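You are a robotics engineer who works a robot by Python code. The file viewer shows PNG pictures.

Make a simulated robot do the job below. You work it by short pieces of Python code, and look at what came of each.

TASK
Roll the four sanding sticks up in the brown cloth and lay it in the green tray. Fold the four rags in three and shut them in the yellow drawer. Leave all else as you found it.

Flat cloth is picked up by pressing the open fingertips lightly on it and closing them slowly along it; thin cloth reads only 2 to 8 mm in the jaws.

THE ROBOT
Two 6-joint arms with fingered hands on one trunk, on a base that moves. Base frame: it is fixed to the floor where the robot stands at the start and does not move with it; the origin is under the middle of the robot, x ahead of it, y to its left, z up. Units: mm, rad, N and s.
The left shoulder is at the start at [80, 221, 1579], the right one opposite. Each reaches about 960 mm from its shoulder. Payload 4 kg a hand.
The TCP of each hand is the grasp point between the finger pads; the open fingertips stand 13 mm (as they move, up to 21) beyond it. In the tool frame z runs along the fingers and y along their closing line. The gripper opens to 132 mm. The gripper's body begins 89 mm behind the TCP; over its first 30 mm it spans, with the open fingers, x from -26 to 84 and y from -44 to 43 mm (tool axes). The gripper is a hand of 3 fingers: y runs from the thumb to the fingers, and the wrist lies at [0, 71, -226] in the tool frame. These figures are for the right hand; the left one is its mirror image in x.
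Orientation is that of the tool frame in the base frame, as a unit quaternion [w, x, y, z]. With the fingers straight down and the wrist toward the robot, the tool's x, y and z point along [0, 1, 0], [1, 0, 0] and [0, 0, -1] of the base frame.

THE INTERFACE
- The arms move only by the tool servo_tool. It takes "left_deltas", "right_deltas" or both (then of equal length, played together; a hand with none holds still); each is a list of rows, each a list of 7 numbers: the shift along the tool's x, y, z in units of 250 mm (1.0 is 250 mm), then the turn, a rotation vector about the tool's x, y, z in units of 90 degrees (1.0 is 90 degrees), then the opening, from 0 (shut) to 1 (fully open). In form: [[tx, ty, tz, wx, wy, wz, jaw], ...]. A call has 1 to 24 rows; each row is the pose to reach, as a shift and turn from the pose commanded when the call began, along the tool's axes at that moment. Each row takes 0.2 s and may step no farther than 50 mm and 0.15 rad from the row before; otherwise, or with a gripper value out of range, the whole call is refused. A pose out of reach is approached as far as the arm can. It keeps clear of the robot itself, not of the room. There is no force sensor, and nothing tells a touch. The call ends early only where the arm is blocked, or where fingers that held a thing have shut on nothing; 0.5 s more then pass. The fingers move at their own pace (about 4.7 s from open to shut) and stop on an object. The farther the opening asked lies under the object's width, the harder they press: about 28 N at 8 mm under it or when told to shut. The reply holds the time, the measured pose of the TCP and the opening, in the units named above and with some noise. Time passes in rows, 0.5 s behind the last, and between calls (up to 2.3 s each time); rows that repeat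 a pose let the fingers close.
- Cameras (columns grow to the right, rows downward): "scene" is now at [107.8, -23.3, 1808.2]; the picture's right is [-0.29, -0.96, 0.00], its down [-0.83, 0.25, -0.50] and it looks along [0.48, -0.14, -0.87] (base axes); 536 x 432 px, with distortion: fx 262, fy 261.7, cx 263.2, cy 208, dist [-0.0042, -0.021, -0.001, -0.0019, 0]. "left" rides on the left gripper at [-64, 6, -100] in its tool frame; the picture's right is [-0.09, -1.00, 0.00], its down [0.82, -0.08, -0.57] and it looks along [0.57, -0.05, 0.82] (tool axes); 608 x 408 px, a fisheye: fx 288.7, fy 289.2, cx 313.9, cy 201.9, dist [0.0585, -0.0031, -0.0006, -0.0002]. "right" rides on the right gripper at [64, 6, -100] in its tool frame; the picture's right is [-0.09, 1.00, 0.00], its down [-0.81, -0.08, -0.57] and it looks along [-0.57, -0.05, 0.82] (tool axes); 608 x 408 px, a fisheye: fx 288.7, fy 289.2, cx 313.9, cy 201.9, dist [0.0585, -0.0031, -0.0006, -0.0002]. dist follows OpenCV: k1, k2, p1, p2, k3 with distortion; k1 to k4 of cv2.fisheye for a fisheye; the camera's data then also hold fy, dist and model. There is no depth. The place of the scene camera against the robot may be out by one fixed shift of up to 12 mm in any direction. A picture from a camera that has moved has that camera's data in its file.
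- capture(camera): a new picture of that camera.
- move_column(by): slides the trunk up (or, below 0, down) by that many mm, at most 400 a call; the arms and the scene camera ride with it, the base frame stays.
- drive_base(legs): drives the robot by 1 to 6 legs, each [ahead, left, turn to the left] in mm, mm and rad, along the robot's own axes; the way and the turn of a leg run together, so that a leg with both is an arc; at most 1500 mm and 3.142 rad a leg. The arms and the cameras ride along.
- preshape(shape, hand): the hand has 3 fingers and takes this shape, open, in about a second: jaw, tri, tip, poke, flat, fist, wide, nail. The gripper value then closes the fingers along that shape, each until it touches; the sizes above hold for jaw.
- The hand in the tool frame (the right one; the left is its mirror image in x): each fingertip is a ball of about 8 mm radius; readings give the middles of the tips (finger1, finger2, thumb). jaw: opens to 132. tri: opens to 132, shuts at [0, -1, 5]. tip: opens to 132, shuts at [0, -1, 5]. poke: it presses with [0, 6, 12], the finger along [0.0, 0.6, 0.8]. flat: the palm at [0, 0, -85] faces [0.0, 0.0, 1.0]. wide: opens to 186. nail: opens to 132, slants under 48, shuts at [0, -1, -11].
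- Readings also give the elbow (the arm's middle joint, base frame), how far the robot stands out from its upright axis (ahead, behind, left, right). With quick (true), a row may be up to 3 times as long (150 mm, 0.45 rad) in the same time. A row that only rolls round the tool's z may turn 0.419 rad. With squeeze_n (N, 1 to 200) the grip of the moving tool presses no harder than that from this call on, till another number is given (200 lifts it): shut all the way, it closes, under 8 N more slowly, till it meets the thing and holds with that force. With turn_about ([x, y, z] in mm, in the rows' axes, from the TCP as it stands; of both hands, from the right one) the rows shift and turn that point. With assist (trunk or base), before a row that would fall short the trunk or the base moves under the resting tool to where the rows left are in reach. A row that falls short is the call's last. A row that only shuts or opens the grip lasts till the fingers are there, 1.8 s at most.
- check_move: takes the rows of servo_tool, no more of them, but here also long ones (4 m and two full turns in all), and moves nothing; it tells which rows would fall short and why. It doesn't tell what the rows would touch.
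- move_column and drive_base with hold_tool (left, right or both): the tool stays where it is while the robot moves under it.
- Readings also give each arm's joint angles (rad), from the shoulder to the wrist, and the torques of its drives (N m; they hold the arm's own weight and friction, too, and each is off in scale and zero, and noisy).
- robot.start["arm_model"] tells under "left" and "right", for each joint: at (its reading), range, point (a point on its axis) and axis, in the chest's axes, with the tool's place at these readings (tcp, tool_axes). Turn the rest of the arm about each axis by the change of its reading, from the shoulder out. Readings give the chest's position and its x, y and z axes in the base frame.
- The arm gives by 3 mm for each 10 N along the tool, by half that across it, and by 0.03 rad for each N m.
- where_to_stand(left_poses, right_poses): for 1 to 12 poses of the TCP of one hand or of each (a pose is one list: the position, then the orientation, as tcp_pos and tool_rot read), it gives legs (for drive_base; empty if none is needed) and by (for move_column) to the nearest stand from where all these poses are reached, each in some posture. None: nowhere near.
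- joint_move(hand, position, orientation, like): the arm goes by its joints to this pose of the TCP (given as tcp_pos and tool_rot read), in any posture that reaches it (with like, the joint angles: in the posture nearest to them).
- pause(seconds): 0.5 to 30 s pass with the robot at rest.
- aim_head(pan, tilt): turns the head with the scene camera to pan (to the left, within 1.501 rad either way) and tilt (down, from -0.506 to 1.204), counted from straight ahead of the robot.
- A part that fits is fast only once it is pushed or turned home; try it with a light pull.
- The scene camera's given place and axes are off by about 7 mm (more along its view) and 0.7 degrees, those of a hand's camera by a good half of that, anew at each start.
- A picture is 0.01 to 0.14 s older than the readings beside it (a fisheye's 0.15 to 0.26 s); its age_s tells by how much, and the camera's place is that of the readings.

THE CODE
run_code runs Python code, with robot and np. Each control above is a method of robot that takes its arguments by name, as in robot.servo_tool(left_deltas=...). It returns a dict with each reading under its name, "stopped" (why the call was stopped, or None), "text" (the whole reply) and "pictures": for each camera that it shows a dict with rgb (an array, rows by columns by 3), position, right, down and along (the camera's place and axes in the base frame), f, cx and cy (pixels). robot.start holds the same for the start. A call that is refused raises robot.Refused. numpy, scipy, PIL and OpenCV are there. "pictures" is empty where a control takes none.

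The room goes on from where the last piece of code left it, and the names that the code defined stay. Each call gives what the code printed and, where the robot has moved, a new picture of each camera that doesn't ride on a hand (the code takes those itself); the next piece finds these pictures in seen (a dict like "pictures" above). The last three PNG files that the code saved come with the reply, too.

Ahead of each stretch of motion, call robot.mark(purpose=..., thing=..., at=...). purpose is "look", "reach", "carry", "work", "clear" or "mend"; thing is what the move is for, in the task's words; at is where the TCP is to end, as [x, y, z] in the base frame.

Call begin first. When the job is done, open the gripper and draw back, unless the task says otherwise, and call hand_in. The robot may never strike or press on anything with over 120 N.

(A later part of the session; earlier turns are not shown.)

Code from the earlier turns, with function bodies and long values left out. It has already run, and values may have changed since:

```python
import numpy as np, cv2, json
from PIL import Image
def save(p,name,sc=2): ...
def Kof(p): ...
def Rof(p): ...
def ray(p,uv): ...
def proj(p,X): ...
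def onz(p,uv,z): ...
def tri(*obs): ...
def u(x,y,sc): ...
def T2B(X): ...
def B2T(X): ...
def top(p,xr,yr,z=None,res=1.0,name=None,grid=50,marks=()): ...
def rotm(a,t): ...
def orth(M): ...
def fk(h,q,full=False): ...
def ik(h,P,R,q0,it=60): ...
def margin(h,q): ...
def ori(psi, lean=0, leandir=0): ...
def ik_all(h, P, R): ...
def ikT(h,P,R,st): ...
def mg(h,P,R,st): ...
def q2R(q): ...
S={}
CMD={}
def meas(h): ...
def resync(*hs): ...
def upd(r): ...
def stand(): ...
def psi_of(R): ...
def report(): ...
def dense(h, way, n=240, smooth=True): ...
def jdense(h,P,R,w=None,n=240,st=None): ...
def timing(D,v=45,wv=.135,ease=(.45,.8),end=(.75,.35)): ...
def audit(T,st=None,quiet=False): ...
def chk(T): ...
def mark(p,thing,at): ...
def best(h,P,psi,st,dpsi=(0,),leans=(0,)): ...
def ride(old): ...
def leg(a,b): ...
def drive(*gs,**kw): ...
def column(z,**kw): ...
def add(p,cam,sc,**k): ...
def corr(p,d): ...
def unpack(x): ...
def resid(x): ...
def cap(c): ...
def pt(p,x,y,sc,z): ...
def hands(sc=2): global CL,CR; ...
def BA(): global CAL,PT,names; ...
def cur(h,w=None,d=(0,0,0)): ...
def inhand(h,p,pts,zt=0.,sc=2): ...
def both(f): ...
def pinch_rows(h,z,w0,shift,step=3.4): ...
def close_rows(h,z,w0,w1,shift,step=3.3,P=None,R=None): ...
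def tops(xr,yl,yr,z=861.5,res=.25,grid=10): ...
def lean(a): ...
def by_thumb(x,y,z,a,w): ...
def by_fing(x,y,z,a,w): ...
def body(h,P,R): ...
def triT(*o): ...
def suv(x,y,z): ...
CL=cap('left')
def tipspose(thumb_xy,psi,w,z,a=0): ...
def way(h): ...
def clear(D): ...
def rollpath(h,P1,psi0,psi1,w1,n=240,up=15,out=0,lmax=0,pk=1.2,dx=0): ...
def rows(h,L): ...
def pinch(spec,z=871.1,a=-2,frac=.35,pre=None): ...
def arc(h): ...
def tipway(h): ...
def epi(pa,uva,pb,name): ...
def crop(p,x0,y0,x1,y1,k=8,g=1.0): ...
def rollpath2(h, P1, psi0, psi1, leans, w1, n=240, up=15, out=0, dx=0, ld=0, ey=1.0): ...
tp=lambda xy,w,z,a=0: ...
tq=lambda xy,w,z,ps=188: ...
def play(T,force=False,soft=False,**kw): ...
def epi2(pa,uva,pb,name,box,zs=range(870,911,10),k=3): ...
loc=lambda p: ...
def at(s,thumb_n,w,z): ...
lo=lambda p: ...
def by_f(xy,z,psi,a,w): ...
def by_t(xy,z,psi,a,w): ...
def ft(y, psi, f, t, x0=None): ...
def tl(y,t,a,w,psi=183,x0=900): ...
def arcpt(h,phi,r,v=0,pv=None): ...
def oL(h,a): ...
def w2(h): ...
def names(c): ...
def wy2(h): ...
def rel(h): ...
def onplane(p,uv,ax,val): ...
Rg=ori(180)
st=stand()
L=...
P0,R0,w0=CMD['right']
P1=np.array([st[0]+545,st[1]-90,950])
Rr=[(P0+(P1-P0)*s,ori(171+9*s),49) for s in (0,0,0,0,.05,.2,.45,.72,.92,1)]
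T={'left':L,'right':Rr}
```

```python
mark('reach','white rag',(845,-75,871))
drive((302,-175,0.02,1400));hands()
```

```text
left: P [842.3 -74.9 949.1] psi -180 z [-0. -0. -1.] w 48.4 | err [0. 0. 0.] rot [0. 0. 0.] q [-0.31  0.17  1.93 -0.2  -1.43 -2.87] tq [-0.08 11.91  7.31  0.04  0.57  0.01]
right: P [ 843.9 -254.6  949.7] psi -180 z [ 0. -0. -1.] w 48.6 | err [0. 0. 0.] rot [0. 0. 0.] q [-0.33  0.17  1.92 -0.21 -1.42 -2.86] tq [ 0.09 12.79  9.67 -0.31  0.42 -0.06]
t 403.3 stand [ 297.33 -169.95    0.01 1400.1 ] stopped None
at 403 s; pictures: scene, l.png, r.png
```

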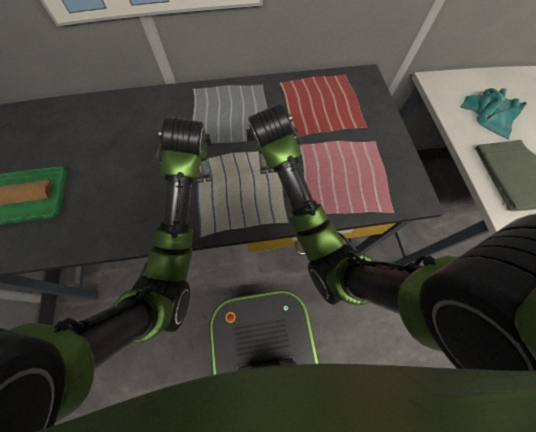

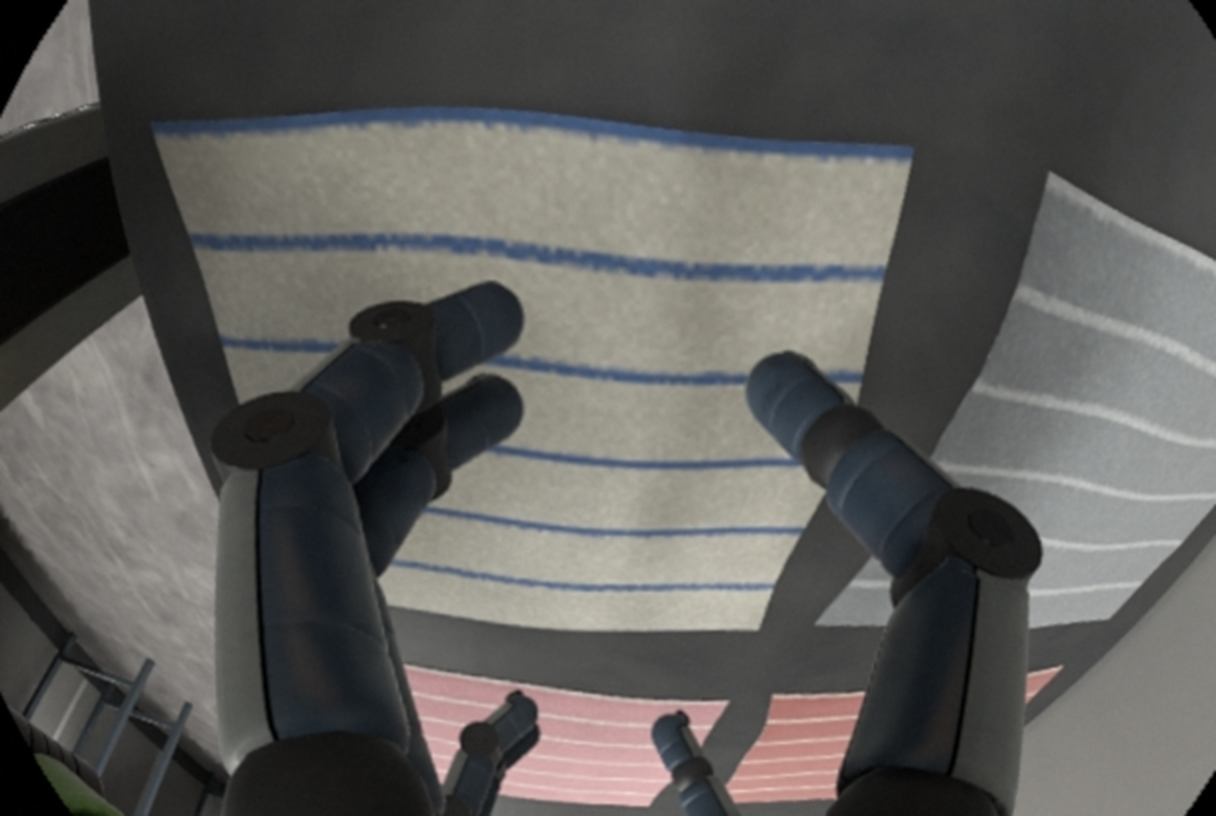

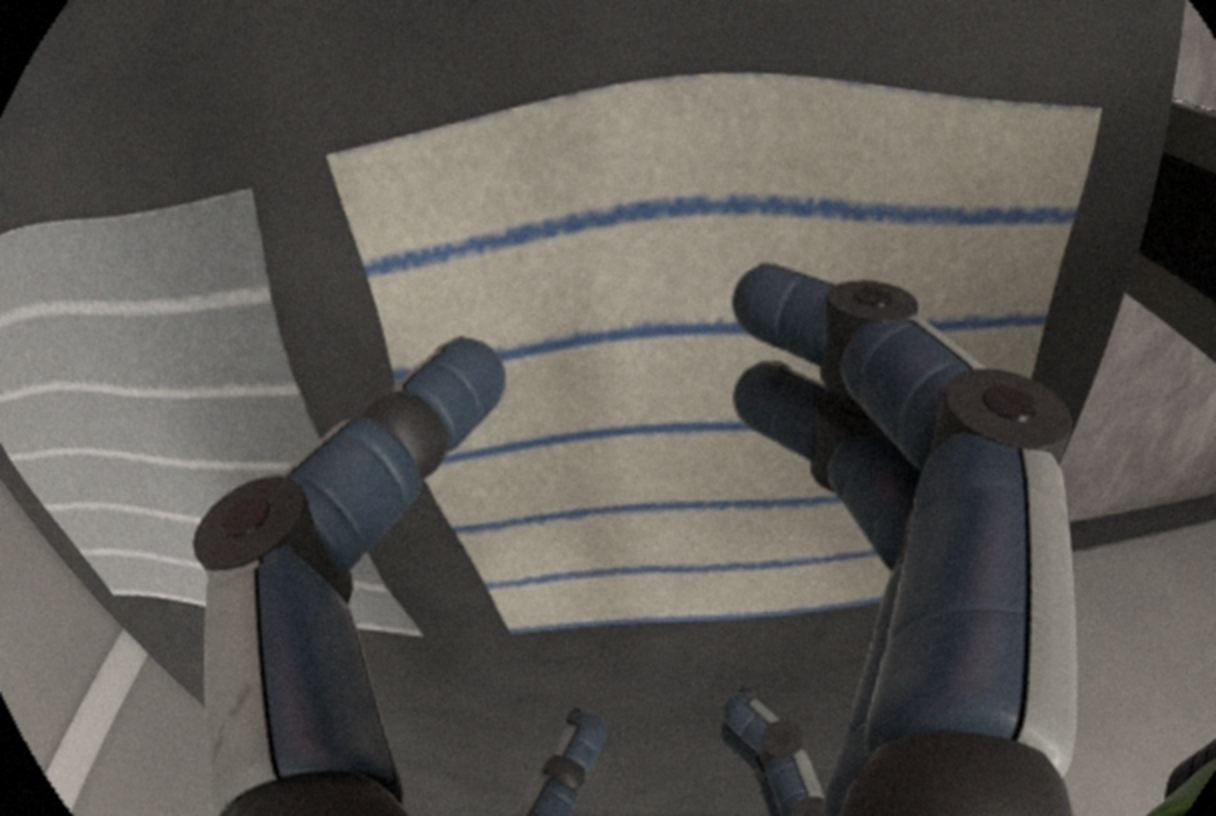

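```python
print('nl',pt(CL,152,124,2,862),'fl',pt(CL,913,147,2,862),triT((CL,u(913,147,2)),(CR,u(511,633,2))))
print('nr',pt(CR,1101,108,2,862),'fr',pt(CR,327,156,2,862),triT((CL,u(759,629,2)),(CR,u(327,156,2))))
def tv(xr,yr,z=862,res=.5,grid=20,name='t1.png',mid=None):
    mid=(yr[0]+yr[1])/2 if mid is None else mid
    a=top(CL,xr,yr,z=z,res=res,grid=grid);b=top(CR,xr,yr,z=z,res=res,grid=grid);Image.fromarray(((np.hstack([a,b])/255.)**.85*255).astype(np.uint8)).save(name)
tv((620,980),(-330,0))
```

```text
nl [658.54 -31.18 862.  ] fl [932.49 -26.45 862.  ] (array([932.35, -26.42, 862.42]), array([0.1, 0.1]))
nr [ 667.11 -301.53  862.  ] fr [ 941.68 -296.15  862.  ] (array([ 940.41, -296.34,  863.65]), array([0.3, 0.3]))
at 403 s; pictures: t1.png
```

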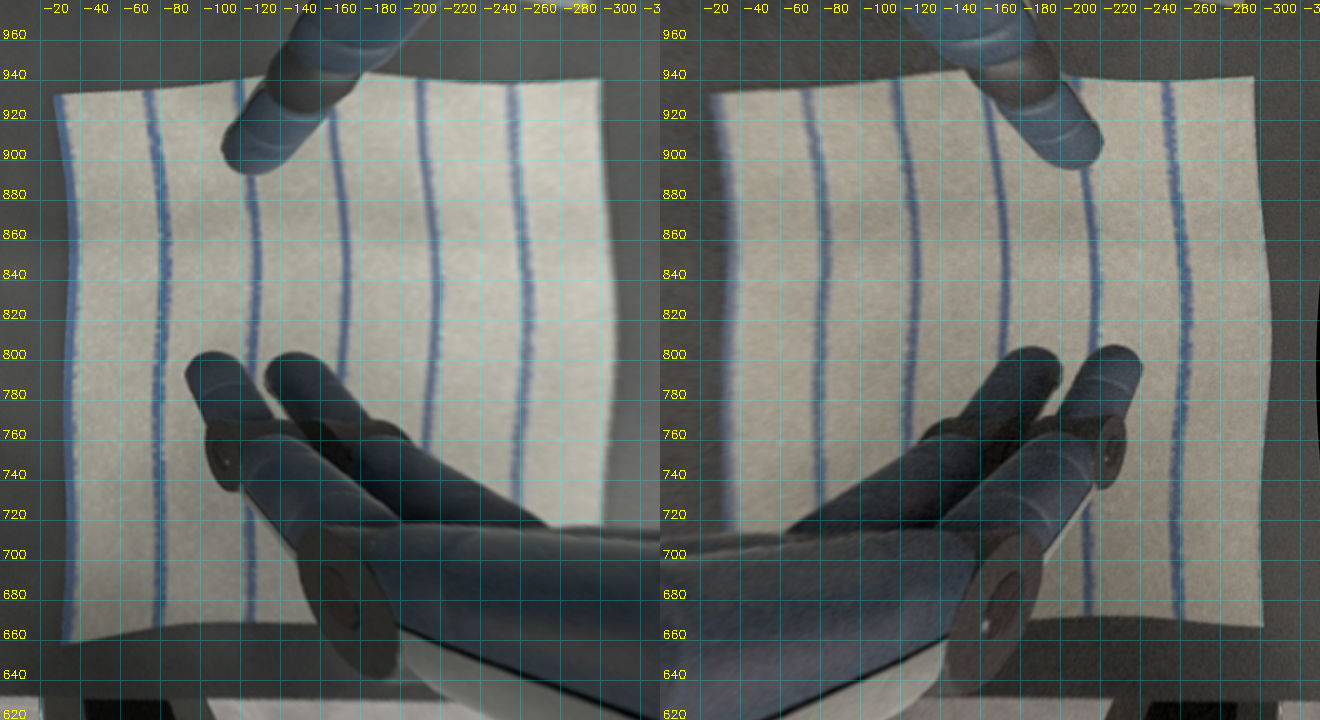

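```python
T=pinch({'left':((878.5,-82),181,48),'right':((881.5,-258),181,48)},z=871.1,a=-1.5,frac=.35);audit(T)
mark('reach','white rag',T['left'][-1][0])
play(T,soft=True,squeeze_n=25);report();hands()
```

```text
left 21 rows; margin 0.15 at 0 [-0.32  0.17  1.88 -0.21 -1.39 -2.85] max joint step 0.06 elbow min 1.66
right 21 rows; margin 0.14 at 0 [-0.32  0.17  1.88 -0.2  -1.38 -2.86] max joint step 0.05 elbow min 1.67
left: P [862.4 -83.1 872.4] psi -179 z [-0.02  0.   -1.  ] w 10.1 | err [-0.5 -0.9  1.3] rot [ 2. -4.  0.] q [-0.32  0.18  1.68 -0.22 -1.22 -2.81] tq [ 1.49 11.78  6.51 -0.43  0.38 -0.2 ]
right: P [ 865.4 -258.3  874.3] psi -179 z [-0.02  0.   -1.  ] w 12.2 | err [-0.4 -0.1  3.2] rot [ 2. -4.  0.] q [-0.29  0.18  1.69 -0.18 -1.22 -2.85] tq [ 1.99 11.28  6.54 -0.68  0.33 -0.26]
t 407.6 stand [ 296.08 -171.12    0.01 1400.1 ] stopped None
at 408 s; pictures: scene, l.png, r.png
```

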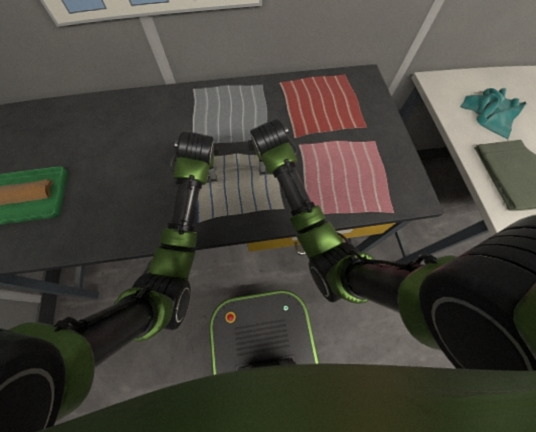

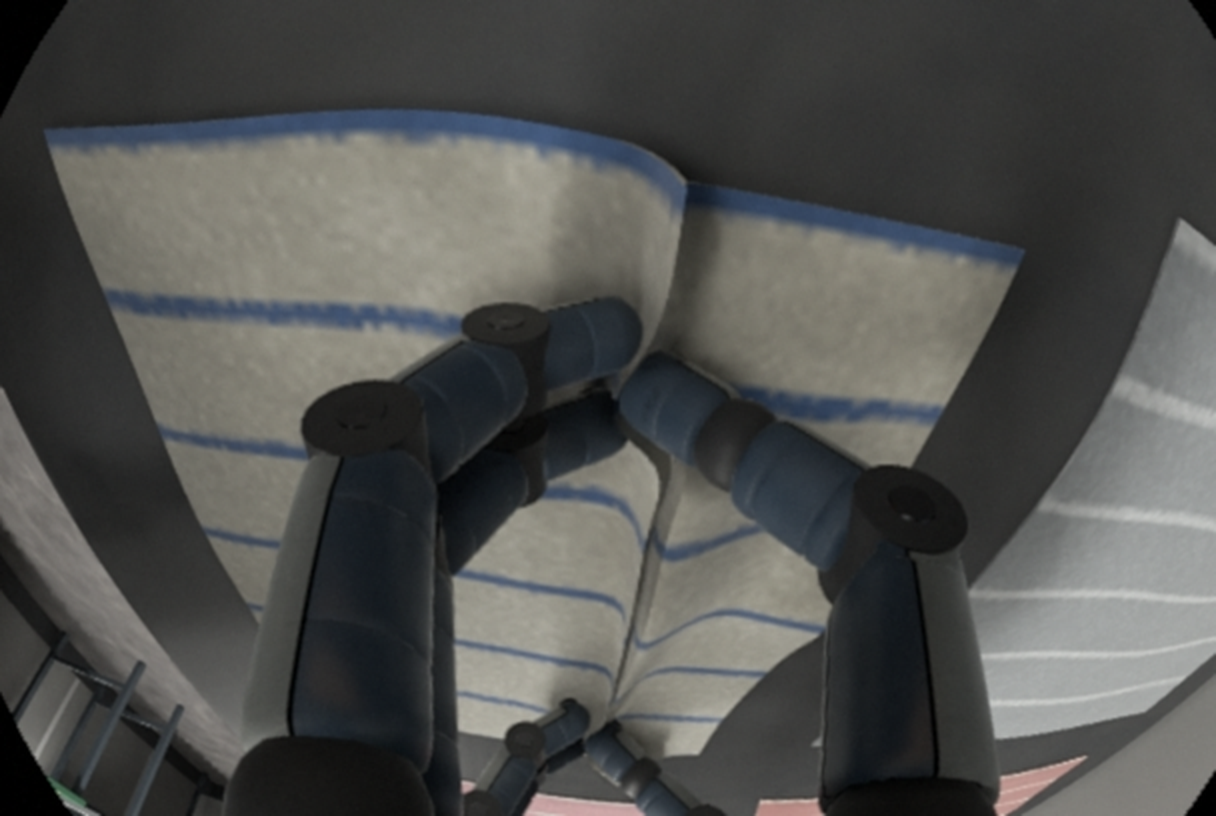

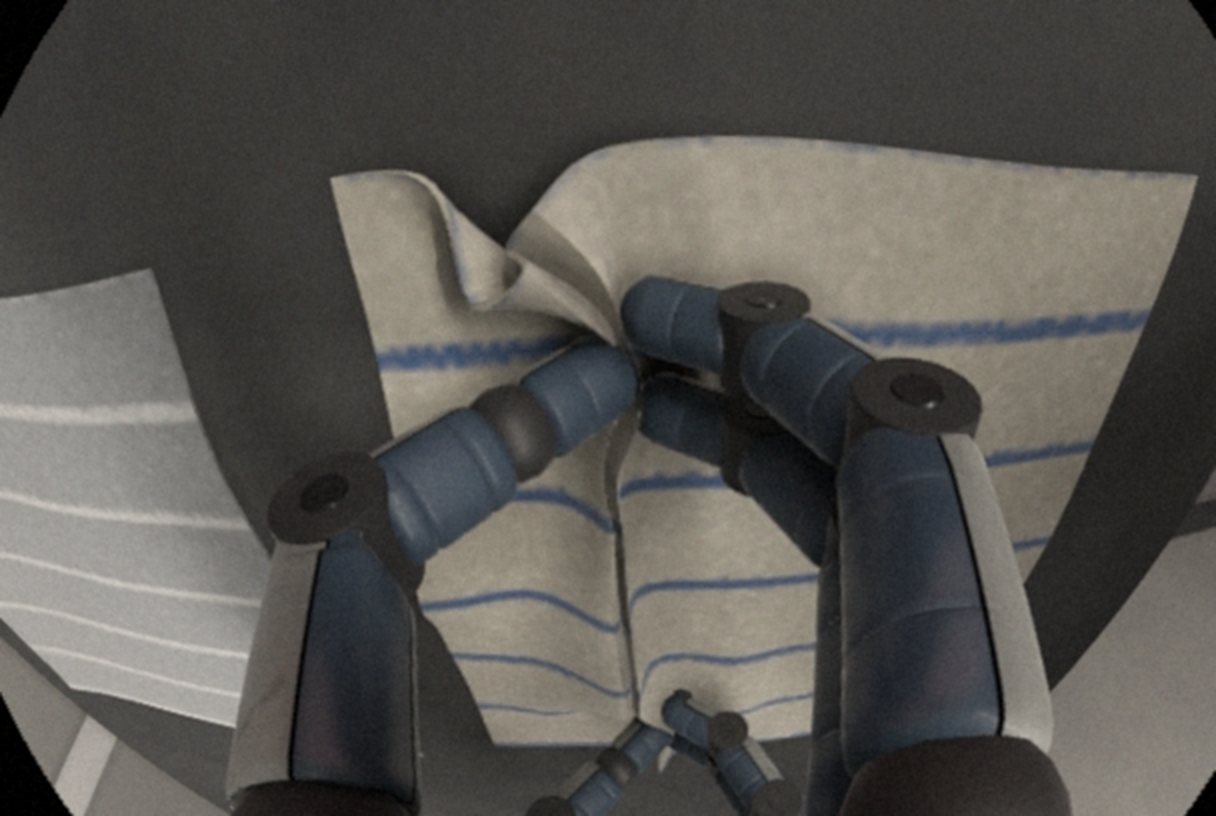

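```python
a=crop(CL,480,130,800,600,k=4,g=.7);b=crop(CR,420,130,740,600,k=4,g=.7);Image.fromarray(np.hstack([a,b])).save('t1.png')
a=crop(CL,520,640,700,800,k=7,g=.7);b=crop(CR,560,640,740,800,k=7,g=.7);Image.fromarray(np.hstack([a,b])).save('t2.png')
print(S['left_fingertips'],S['right_fingertips'])
print('nl',pt(CL,45,129,2,862),'fl',pt(CL,1025,251,2,862),'nr',pt(CR,1197,176,2,862),'fr',pt(CR,331,178,2,862))
print('near stripe L',pt(CL,106,298,2,862),'far',pt(CL,942,414,2,862),'R',pt(CR,1148,320,2,862),pt(CR,377,362,2,862))
```

```text
[[-12.7, 7.9, 3.3], [11.8, 7.8, 3.2], [-0.1, -5.3, -0.1]] [[12.4, 10.2, 3.3], [-12.3, 9.7, 3.2], [-0.3, -4.9, -1.3]]
nl [706.2  -28.42 862.  ] fl [947.02 -42.45 862.  ] nr [ 714.22 -299.63  862.  ] fr [ 920.43 -303.2   862.  ]
near stripe L [714.25 -76.81 862.  ] far [943.06 -88.91 862.  ] R [ 716.68 -257.21  862.  ] [ 922.77 -259.48  862.  ]
at 408 s; pictures: t1.png, t2.png
```

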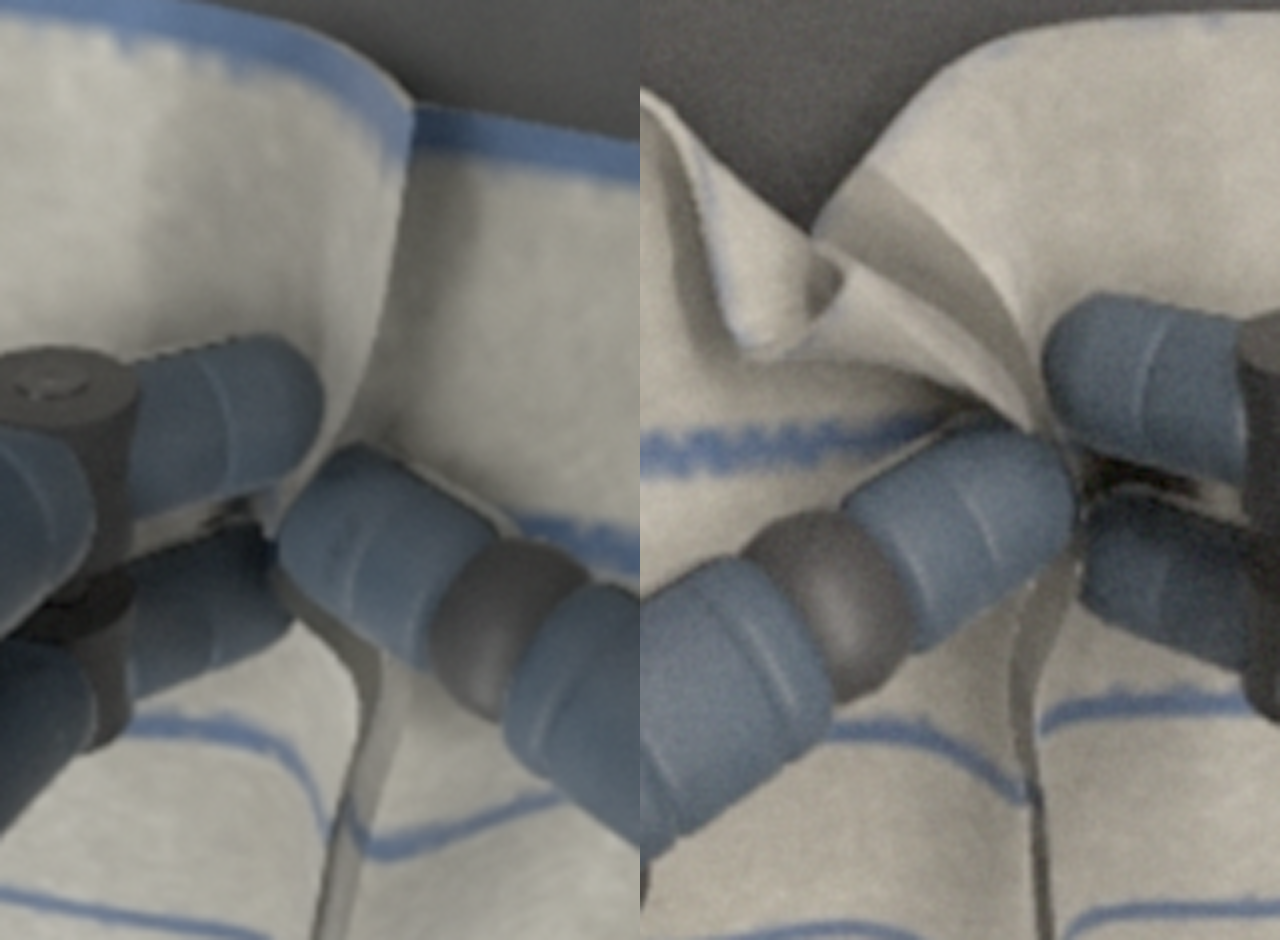

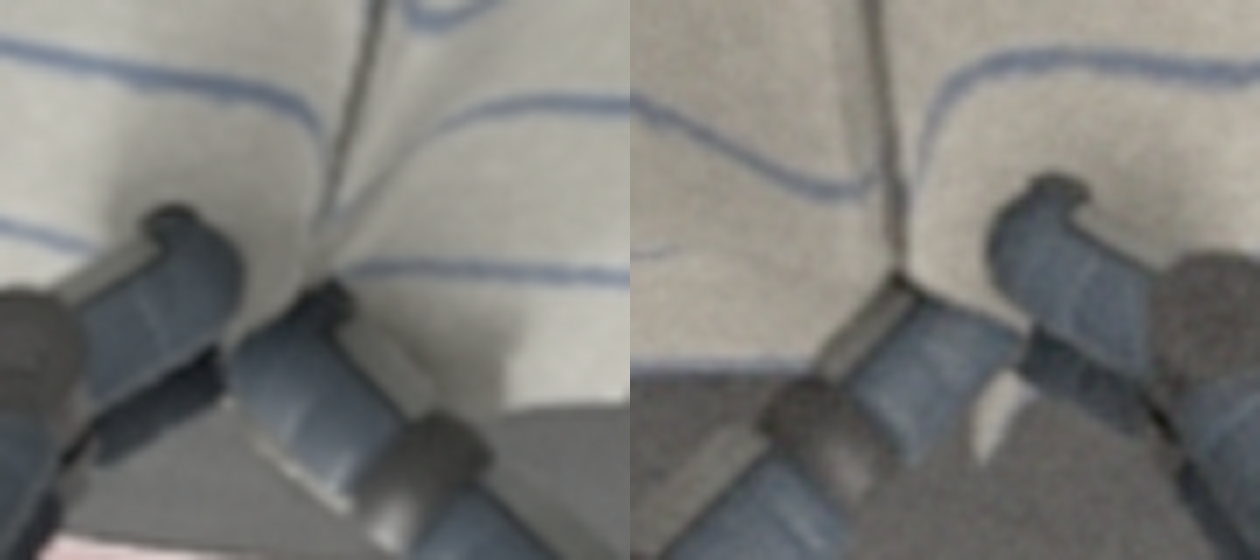

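```python
T={h:[(CMD[h][0]+[dx,0,dz],CMD[h][1],0) for dx,dz in((0,3),(0,7),(-1,13),(-3,22),(-6,33),(-10,42))] for h in CMD}
mark('work','white rag',(668,-82,880))
play(T,soft=True,squeeze_n=25);report();hands()
```

```text
left: P [852.3 -83.3 912.9] psi -179 z [-0.02  0.   -1.  ] w 9.4 | err [-0.5 -1.  -0.2] rot [ 1. -5.  0.] q [-0.32  0.18  1.8  -0.21 -1.34 -2.83] tq [ 1.51 12.64  7.02 -0.43  0.32 -0.2 ]
right: P [ 855.9 -258.9  913.3] psi -179 z [-0.02  0.   -1.  ] w 12.0 | err [ 0.1 -0.6  0.2] rot [ 2. -4.  0.] q [-0.3   0.18  1.81 -0.18 -1.33 -2.87] tq [ 1.04 13.66  9.34 -0.69  0.27 -0.24]
t 409.3 stand [ 297.27 -171.26    0.01 1400.1 ] stopped None
at 409 s; pictures: scene, l.png, r.png
```

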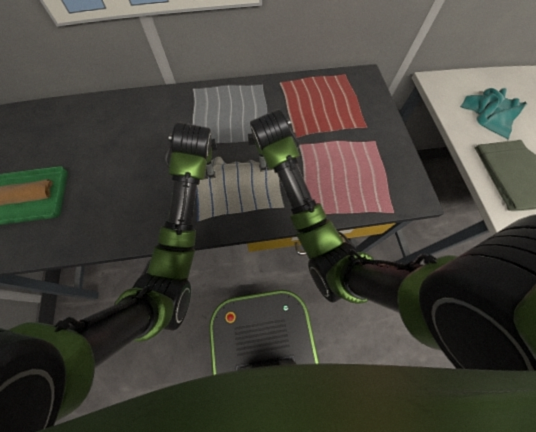

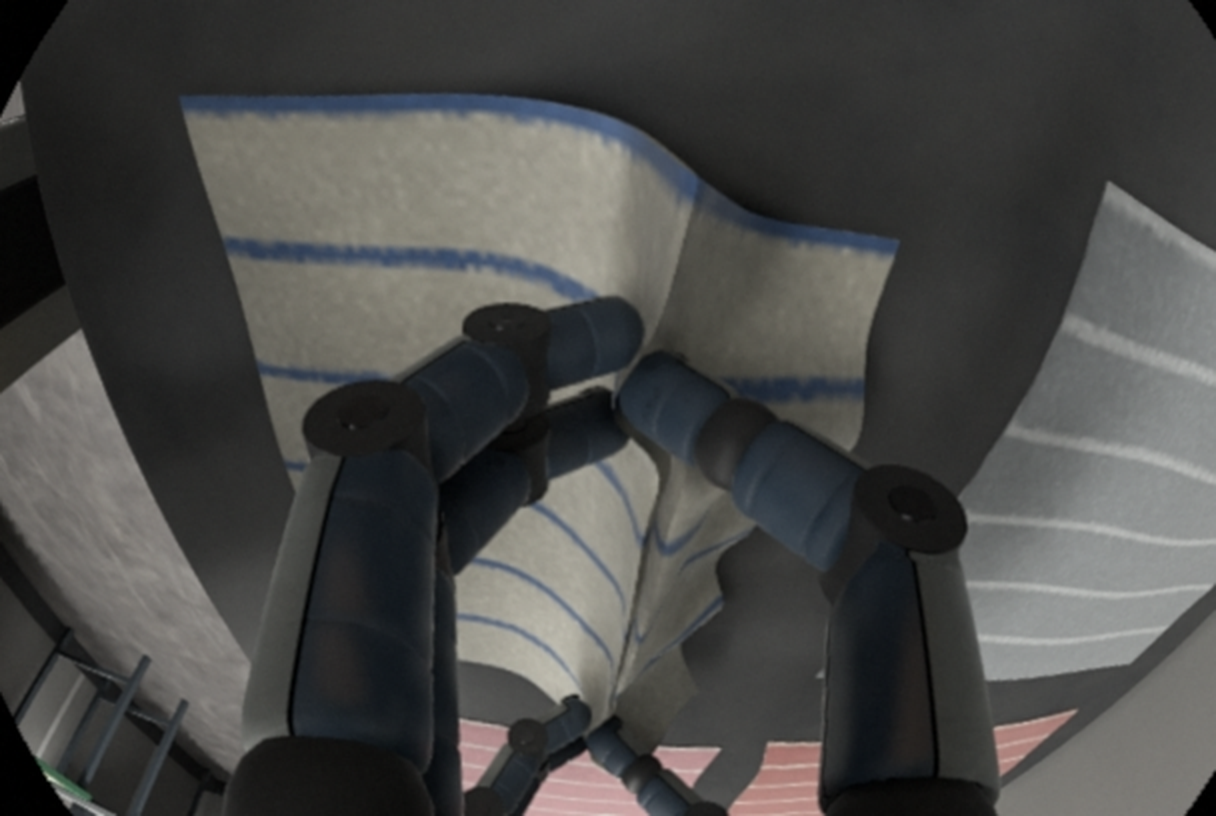

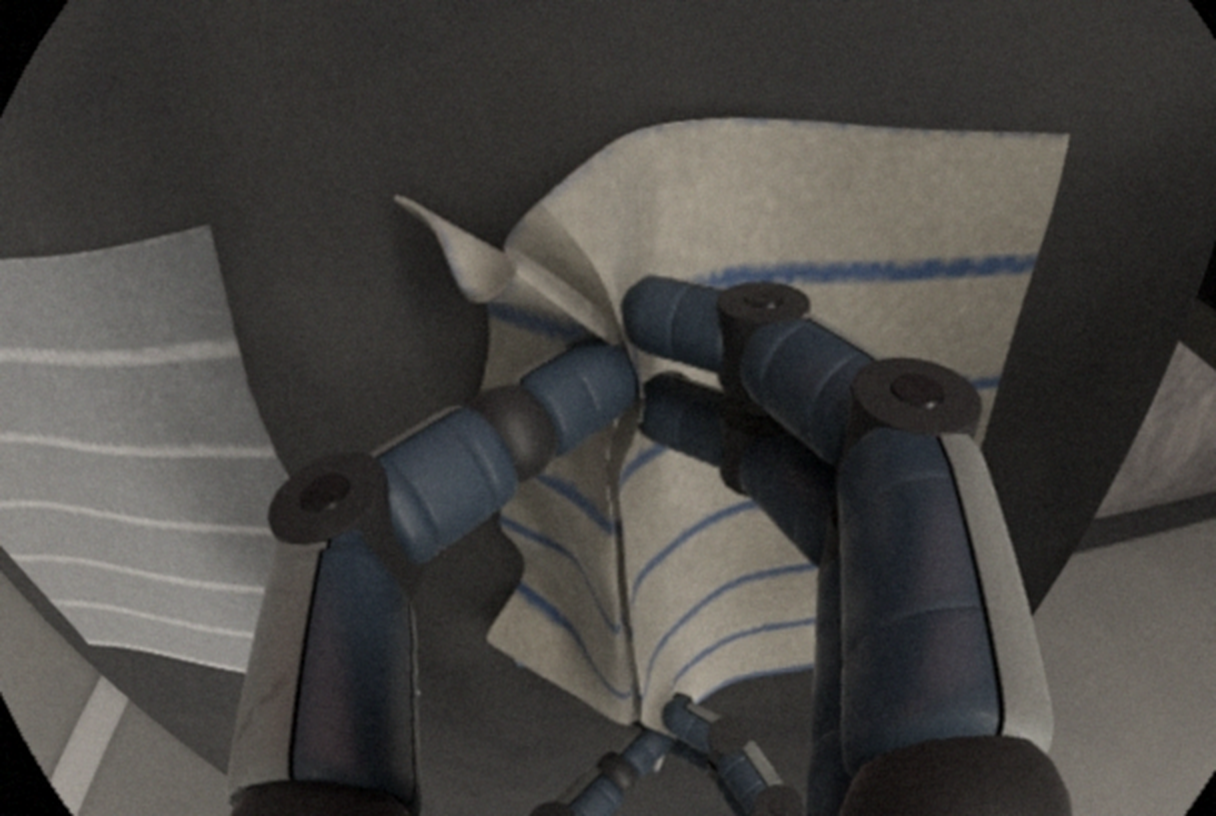

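```python
print('nl',pt(CL,180,97,2,862),'stripe',pt(CL,226,244,2,862),pt(CL,258,368,2,862),'nr',pt(CR,1069,135,2,862),'stripe',pt(CR,1033,263,2,862),pt(CR,999,383,2,862))
print('fl',pt(CL,900,241,2,863),pt(CL,863,388,2,863))
print(triT((CL,u(900,241,2)),(CR,u(488,638,2))))
for a in (0,15,25,35): print(a,[round(float(mg(h,(735,y,880),ori(181,a,1),stand())),2) for h,y in(('left',-80),('right',-260))])
```

```text
nl [711.18 -29.36 862.  ] stripe [720.31 -76.91 862.  ] [ 721.58 -123.57  862.  ] nr [ 718.99 -299.78  862.  ] stripe [ 723.19 -257.81  862.  ] [ 723.72 -211.65  862.  ]
fl [925.53 -57.25 863.  ] [ 929.86 -107.65  863.  ]
(array([938.93, -62.26, 846.35]), array([4.2, 4.2]))
0 [0.29, 0.26]
15 [0.45, 0.44]
25 [0.46, 0.45]
35 [0.51, 0.5]
at 409 s; pictures: none, as the robot has not moved
```

```python
def zf(h,xe,y,psi,x0=None,sp=2):
    P0=CMD[h][0];s=1 if h=='left' else -1;xm=xe+66
    return [((xm+22,P0[1]+s*sp*.4,931),ori(psi,3,psi+180),0),((xm-8,y+s*sp*.7,934),ori(psi,9,psi+180),0),((xm-38,y+s*sp,922),ori(psi,16,psi+180),0),((xe+8,y+s*sp,900),ori(psi,22,psi+180),0),((xe,y+s*sp,882),ori(psi,25,psi+180),0)]
T=timing({'left':dense('left',zf('left',737,-81,181)),'right':dense('right',zf('right',740,-258.5,181))},v=20,wv=.1);audit(T)
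play(T,soft=True,squeeze_n=25);report();hands()
```

```text
left 9 rows; margin 0.18 at 0 [-0.33  0.17  1.83 -0.22 -1.34 -2.83] max joint step 0.13 elbow min 1.83
right 9 rows; margin 0.14 at 0 [-0.31  0.16  1.84 -0.19 -1.34 -2.87] max joint step 0.12 elbow min 1.84
left: P [736.4 -81.  883.7] psi -179 z [ 0.42  0.01 -0.91] w 8.1 | err [-0.6 -2.   1.7] rot [ 3.  0. -4.] q [-0.59 -0.37  2.11 -0.75 -0.84 -2.31] tq [ 1.64  0.85  7.2  -1.23 -0.08 -0.38]
right: P [ 739.7 -259.9  883.5] psi -179 z [ 0.42  0.01 -0.91] w 12.0 | err [-0.3  0.6  1.5] rot [ 3. -1. -1.] q [-0.56 -0.38  2.12 -0.71 -0.81 -2.35] tq [ 1.91  1.11  9.06 -1.8   0.05 -0.49]
t 411.8 stand [ 295.14 -171.24    0.01 1400.1 ] stopped None
at 412 s; pictures: scene, l.png, r.png
```

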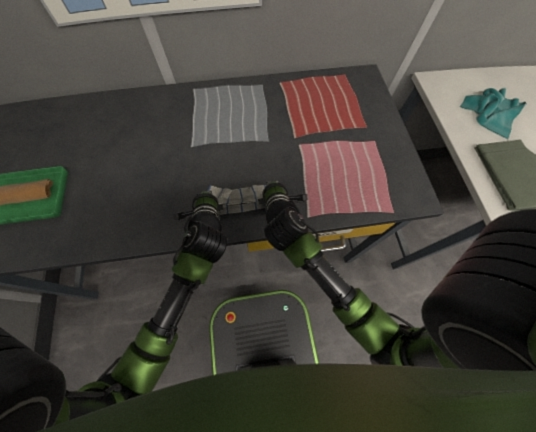

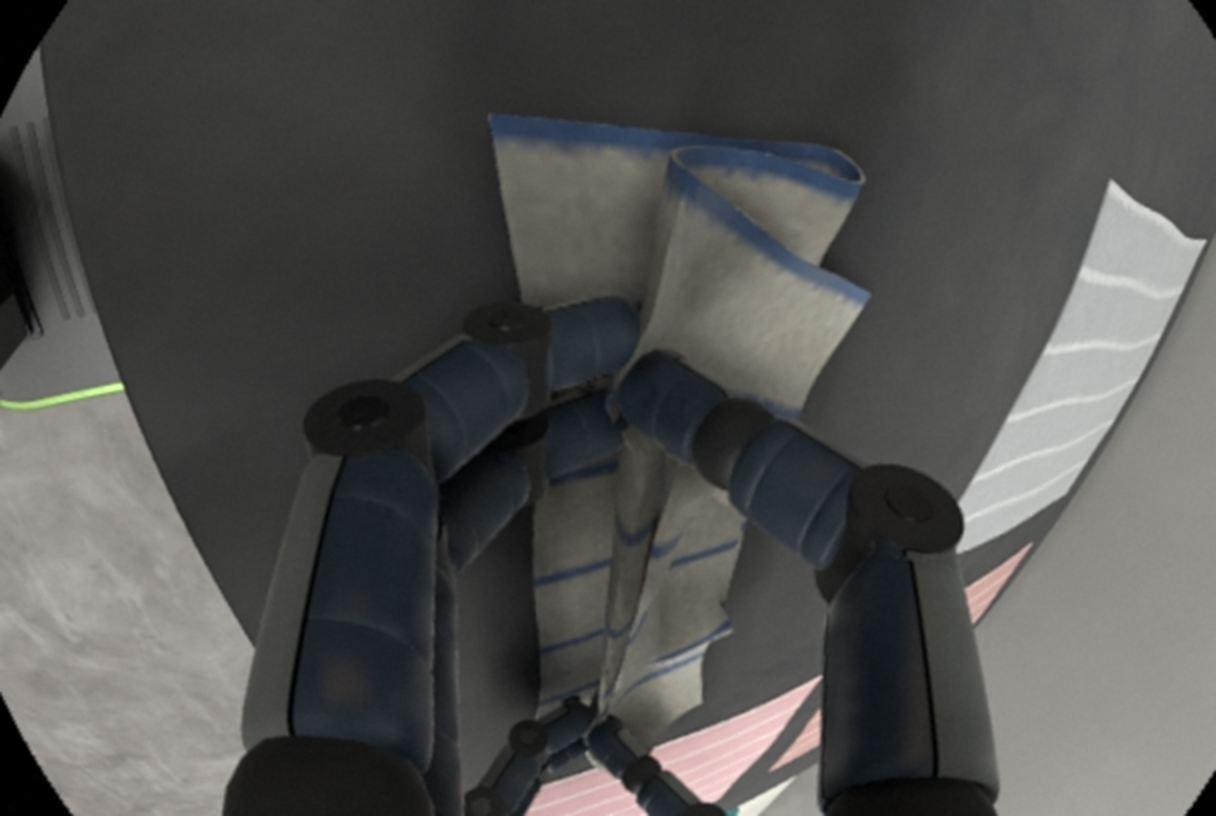

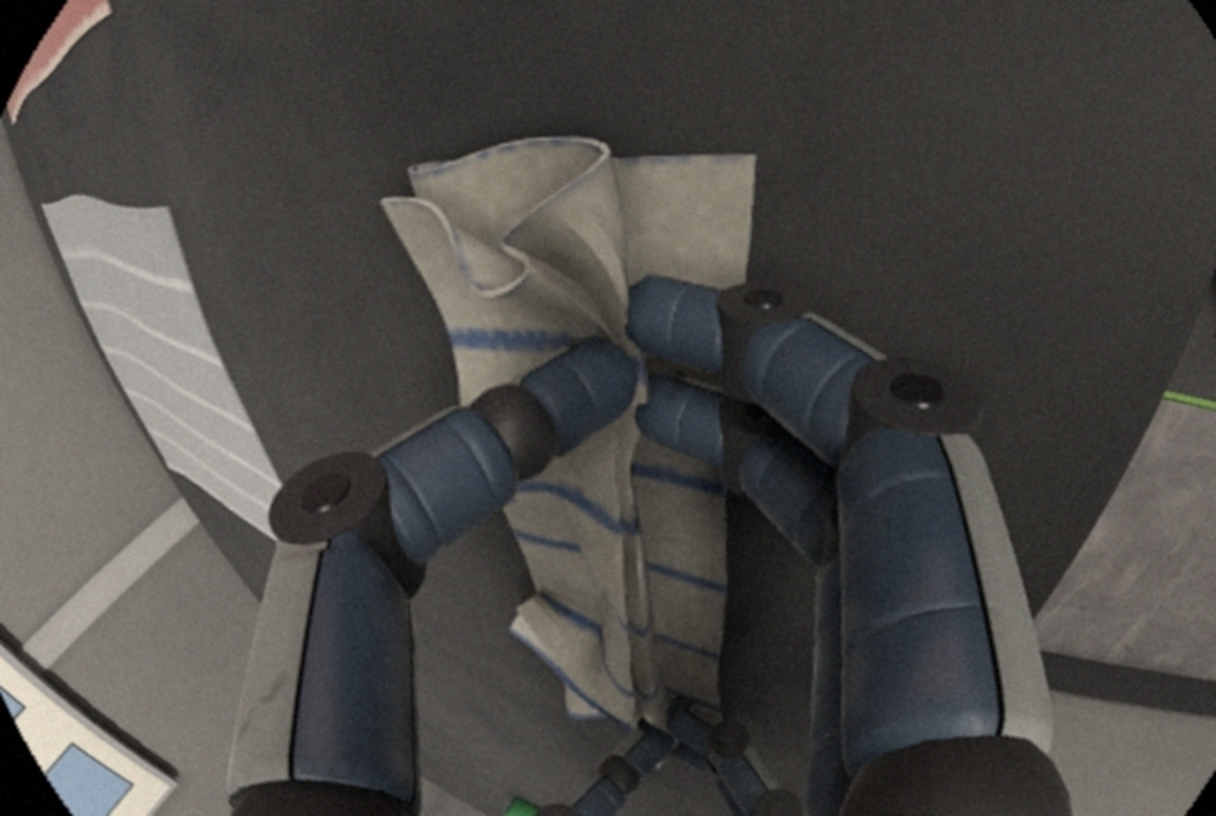

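```python
print('L near corner',pt(CL,489,115,2,862),'fold',pt(CL,863,180,2,870),'crest',pt(CL,670,160,2,880),'top corner',pt(CL,870,295,2,882), 'near stripe',pt(CL,535,581,2,862))
print('R near corner',pt(CR,755,155,2,862),'fold',pt(CR,410,168,2,868),'crest',pt(CR,609,150,2,878),'top corner',pt(CR,381,201,2,876),'near stripe',pt(CR,724,488,2,862))
print(triT((CL,u(870,295,2)),(CR,u(511,628,2))),triT((CL,u(860,185,2)),(CR,u(568,715,2))))
tv((680,880),(-330,0),z=870)
p=seen['scene'];top(p,(620,900),(-340,0),z=872,res=.4,name='t2.png',grid=20)
```

```text
L near corner [709.93 -29.28 862.  ] fold [803.03 -38.69 870.  ] crest [739.36 -34.55 880.  ] top corner [803.84 -66.16 882.  ] near stripe [ 720.35 -167.35  862.  ]
R near corner [ 718.06 -300.17  862.  ] fold [ 800.76 -299.08  868.  ] crest [ 740.26 -303.7   878.  ] top corner [ 804.99 -293.26  876.  ] near stripe [ 723.54 -213.57  862.  ]
(array([830.14, -77.6 , 861.33]), array([0.4, 0.4])) (array([794.74, -38.4 , 877.15]), array([0.3, 0.3]))
at 412 s; pictures: t1.png, t2.png
```

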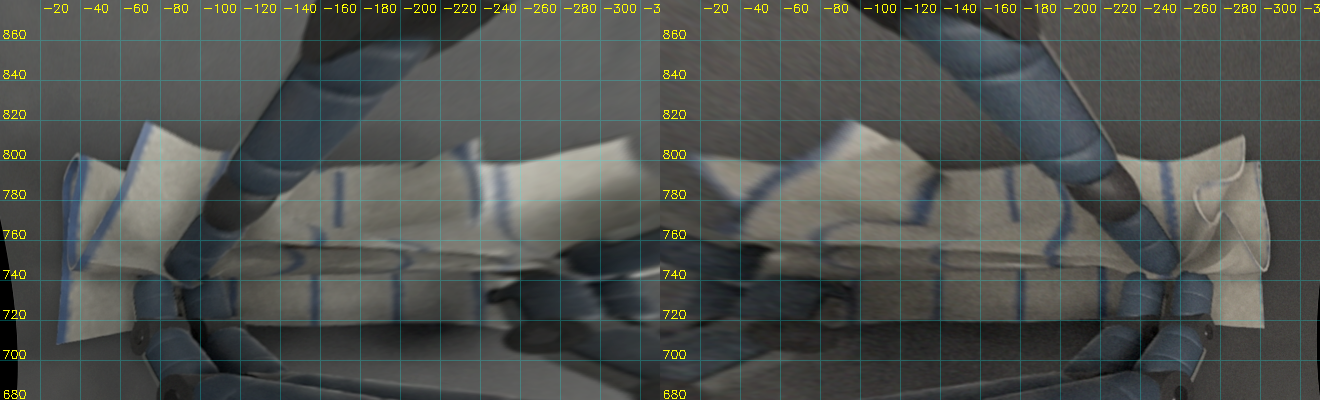

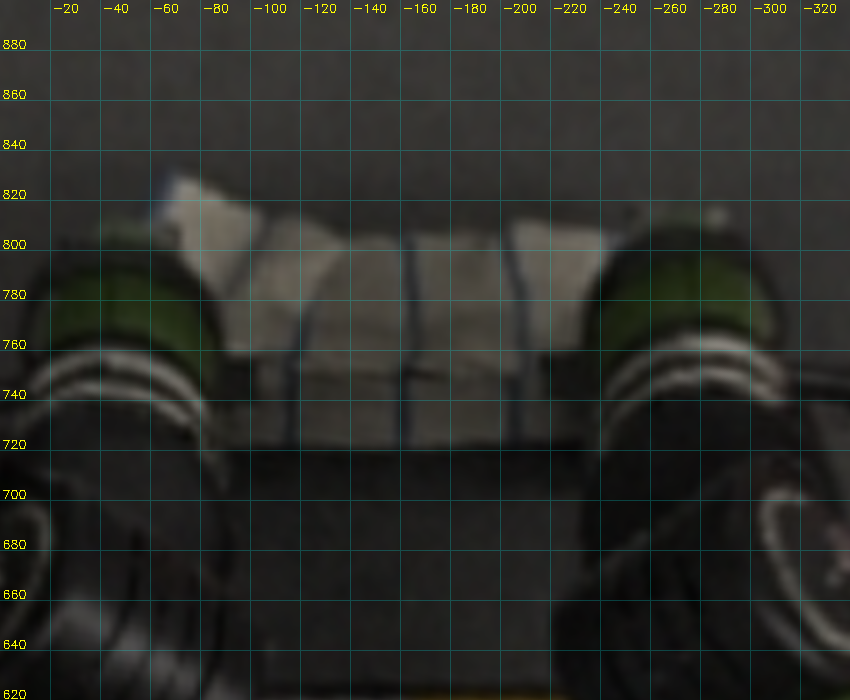

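```python
def relz(h,psi,seq):
    P0,R0,_=CMD[h];t0=P0+R0@np.array([0,-8.5,4]);d=np.array([np.cos(np.radians(psi)),np.sin(np.radians(psi)),0])
    return [by_t((t0+d*dx)[:2],z,psi,a,w) for dx,z,a,w in seq]
SEQ=((2,882,22,13),(5,881.5,18,18),(10,881,14,23),(16,881,11,28),(22,881,8,33),(28,882,6,38),(32,890,4,43),(32,905,2,48),(28,918,0,48))
T={h:relz(h,181,SEQ) for h in CMD};audit(T)
mark('clear','white rag',T['left'][-1][0])
play(T,soft=True);report();hands()
```

```text
left 9 rows; margin 0.31 at 8 [-0.5  -0.22  2.26 -0.32 -1.42 -2.68] max joint step 0.09 elbow min 2.12
right 9 rows; margin 0.28 at 8 [-0.47 -0.22  2.26 -0.29 -1.4  -2.73] max joint step 0.09 elbow min 2.12
left: P [686.4 -80.8 921.8] psi -179 z [ 0. -0. -1.] w 47.8 | err [ 0.5 -0.9 -0.2] rot [-0. -3. -2.] q [-0.51 -0.23  2.27 -0.33 -1.42 -2.68] tq [ 0.83  4.92  6.55 -0.06  0.61 -0.06]
right: P [ 689.6 -263.   921.4] psi -179 z [ 0.  0. -1.] w 47.1 | err [ 0.7 -1.6 -0.6] rot [ 3. -3. -2.] q [-0.48 -0.23  2.27 -0.3  -1.4  -2.72] tq [ 0.34  5.06  9.29 -0.13  0.48 -0.09]
t 414.8 stand [ 295.45 -171.2     0.01 1400.1 ] stopped None
at 415 s; pictures: scene, l.png, r.png
```

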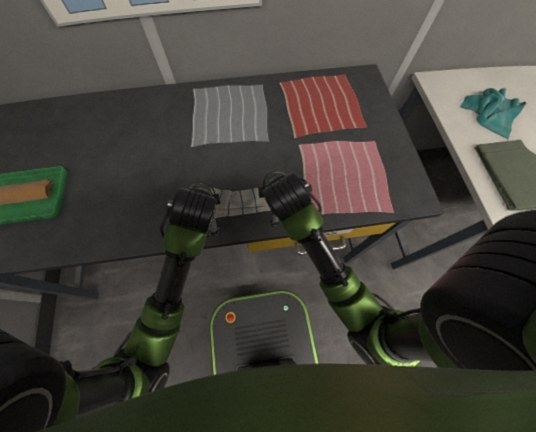

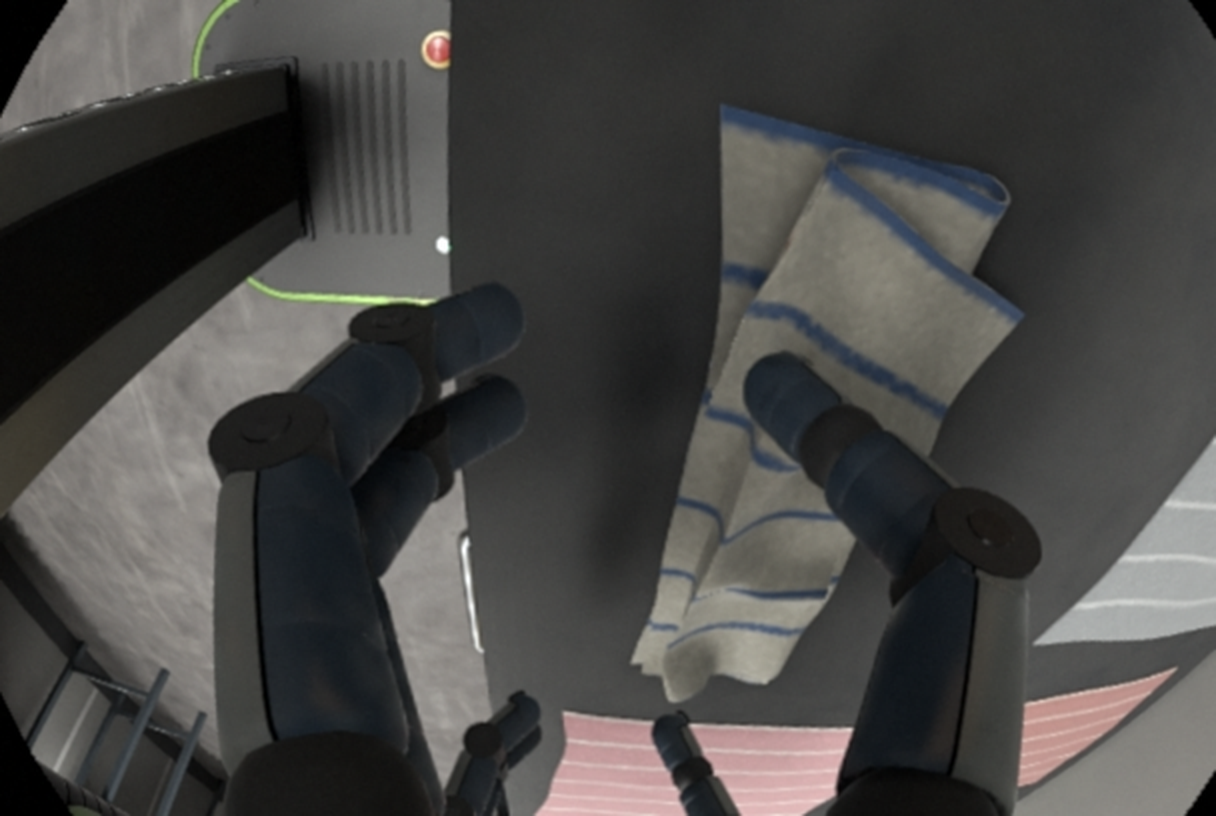

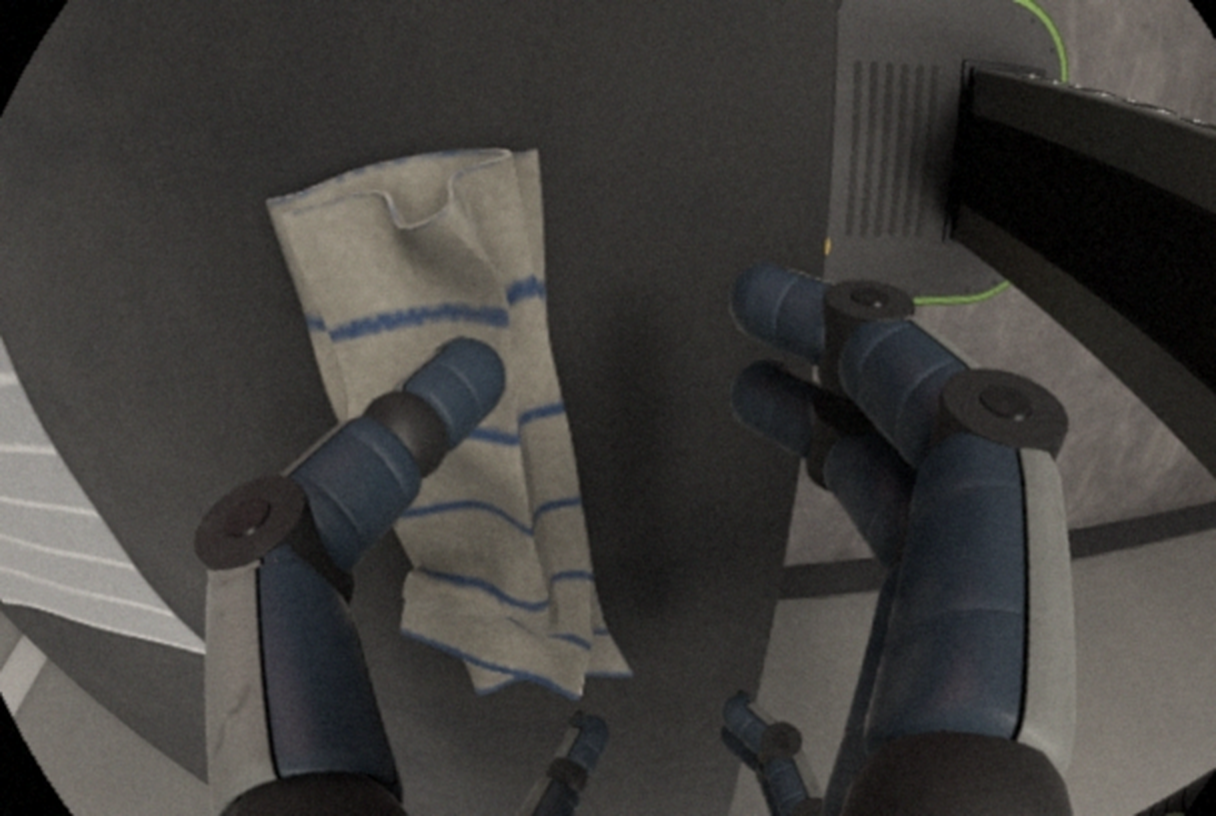

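```python
tv((680,860),(-320,-10),z=868,res=.4)
a=crop(CL,600,80,1060,720,k=3,g=.7);b=crop(CR,230,100,690,740,k=3,g=.7);Image.fromarray(np.hstack([a,b])).save('t2.png')
```

```text
at 415 s; pictures: t1.png, t2.png
```

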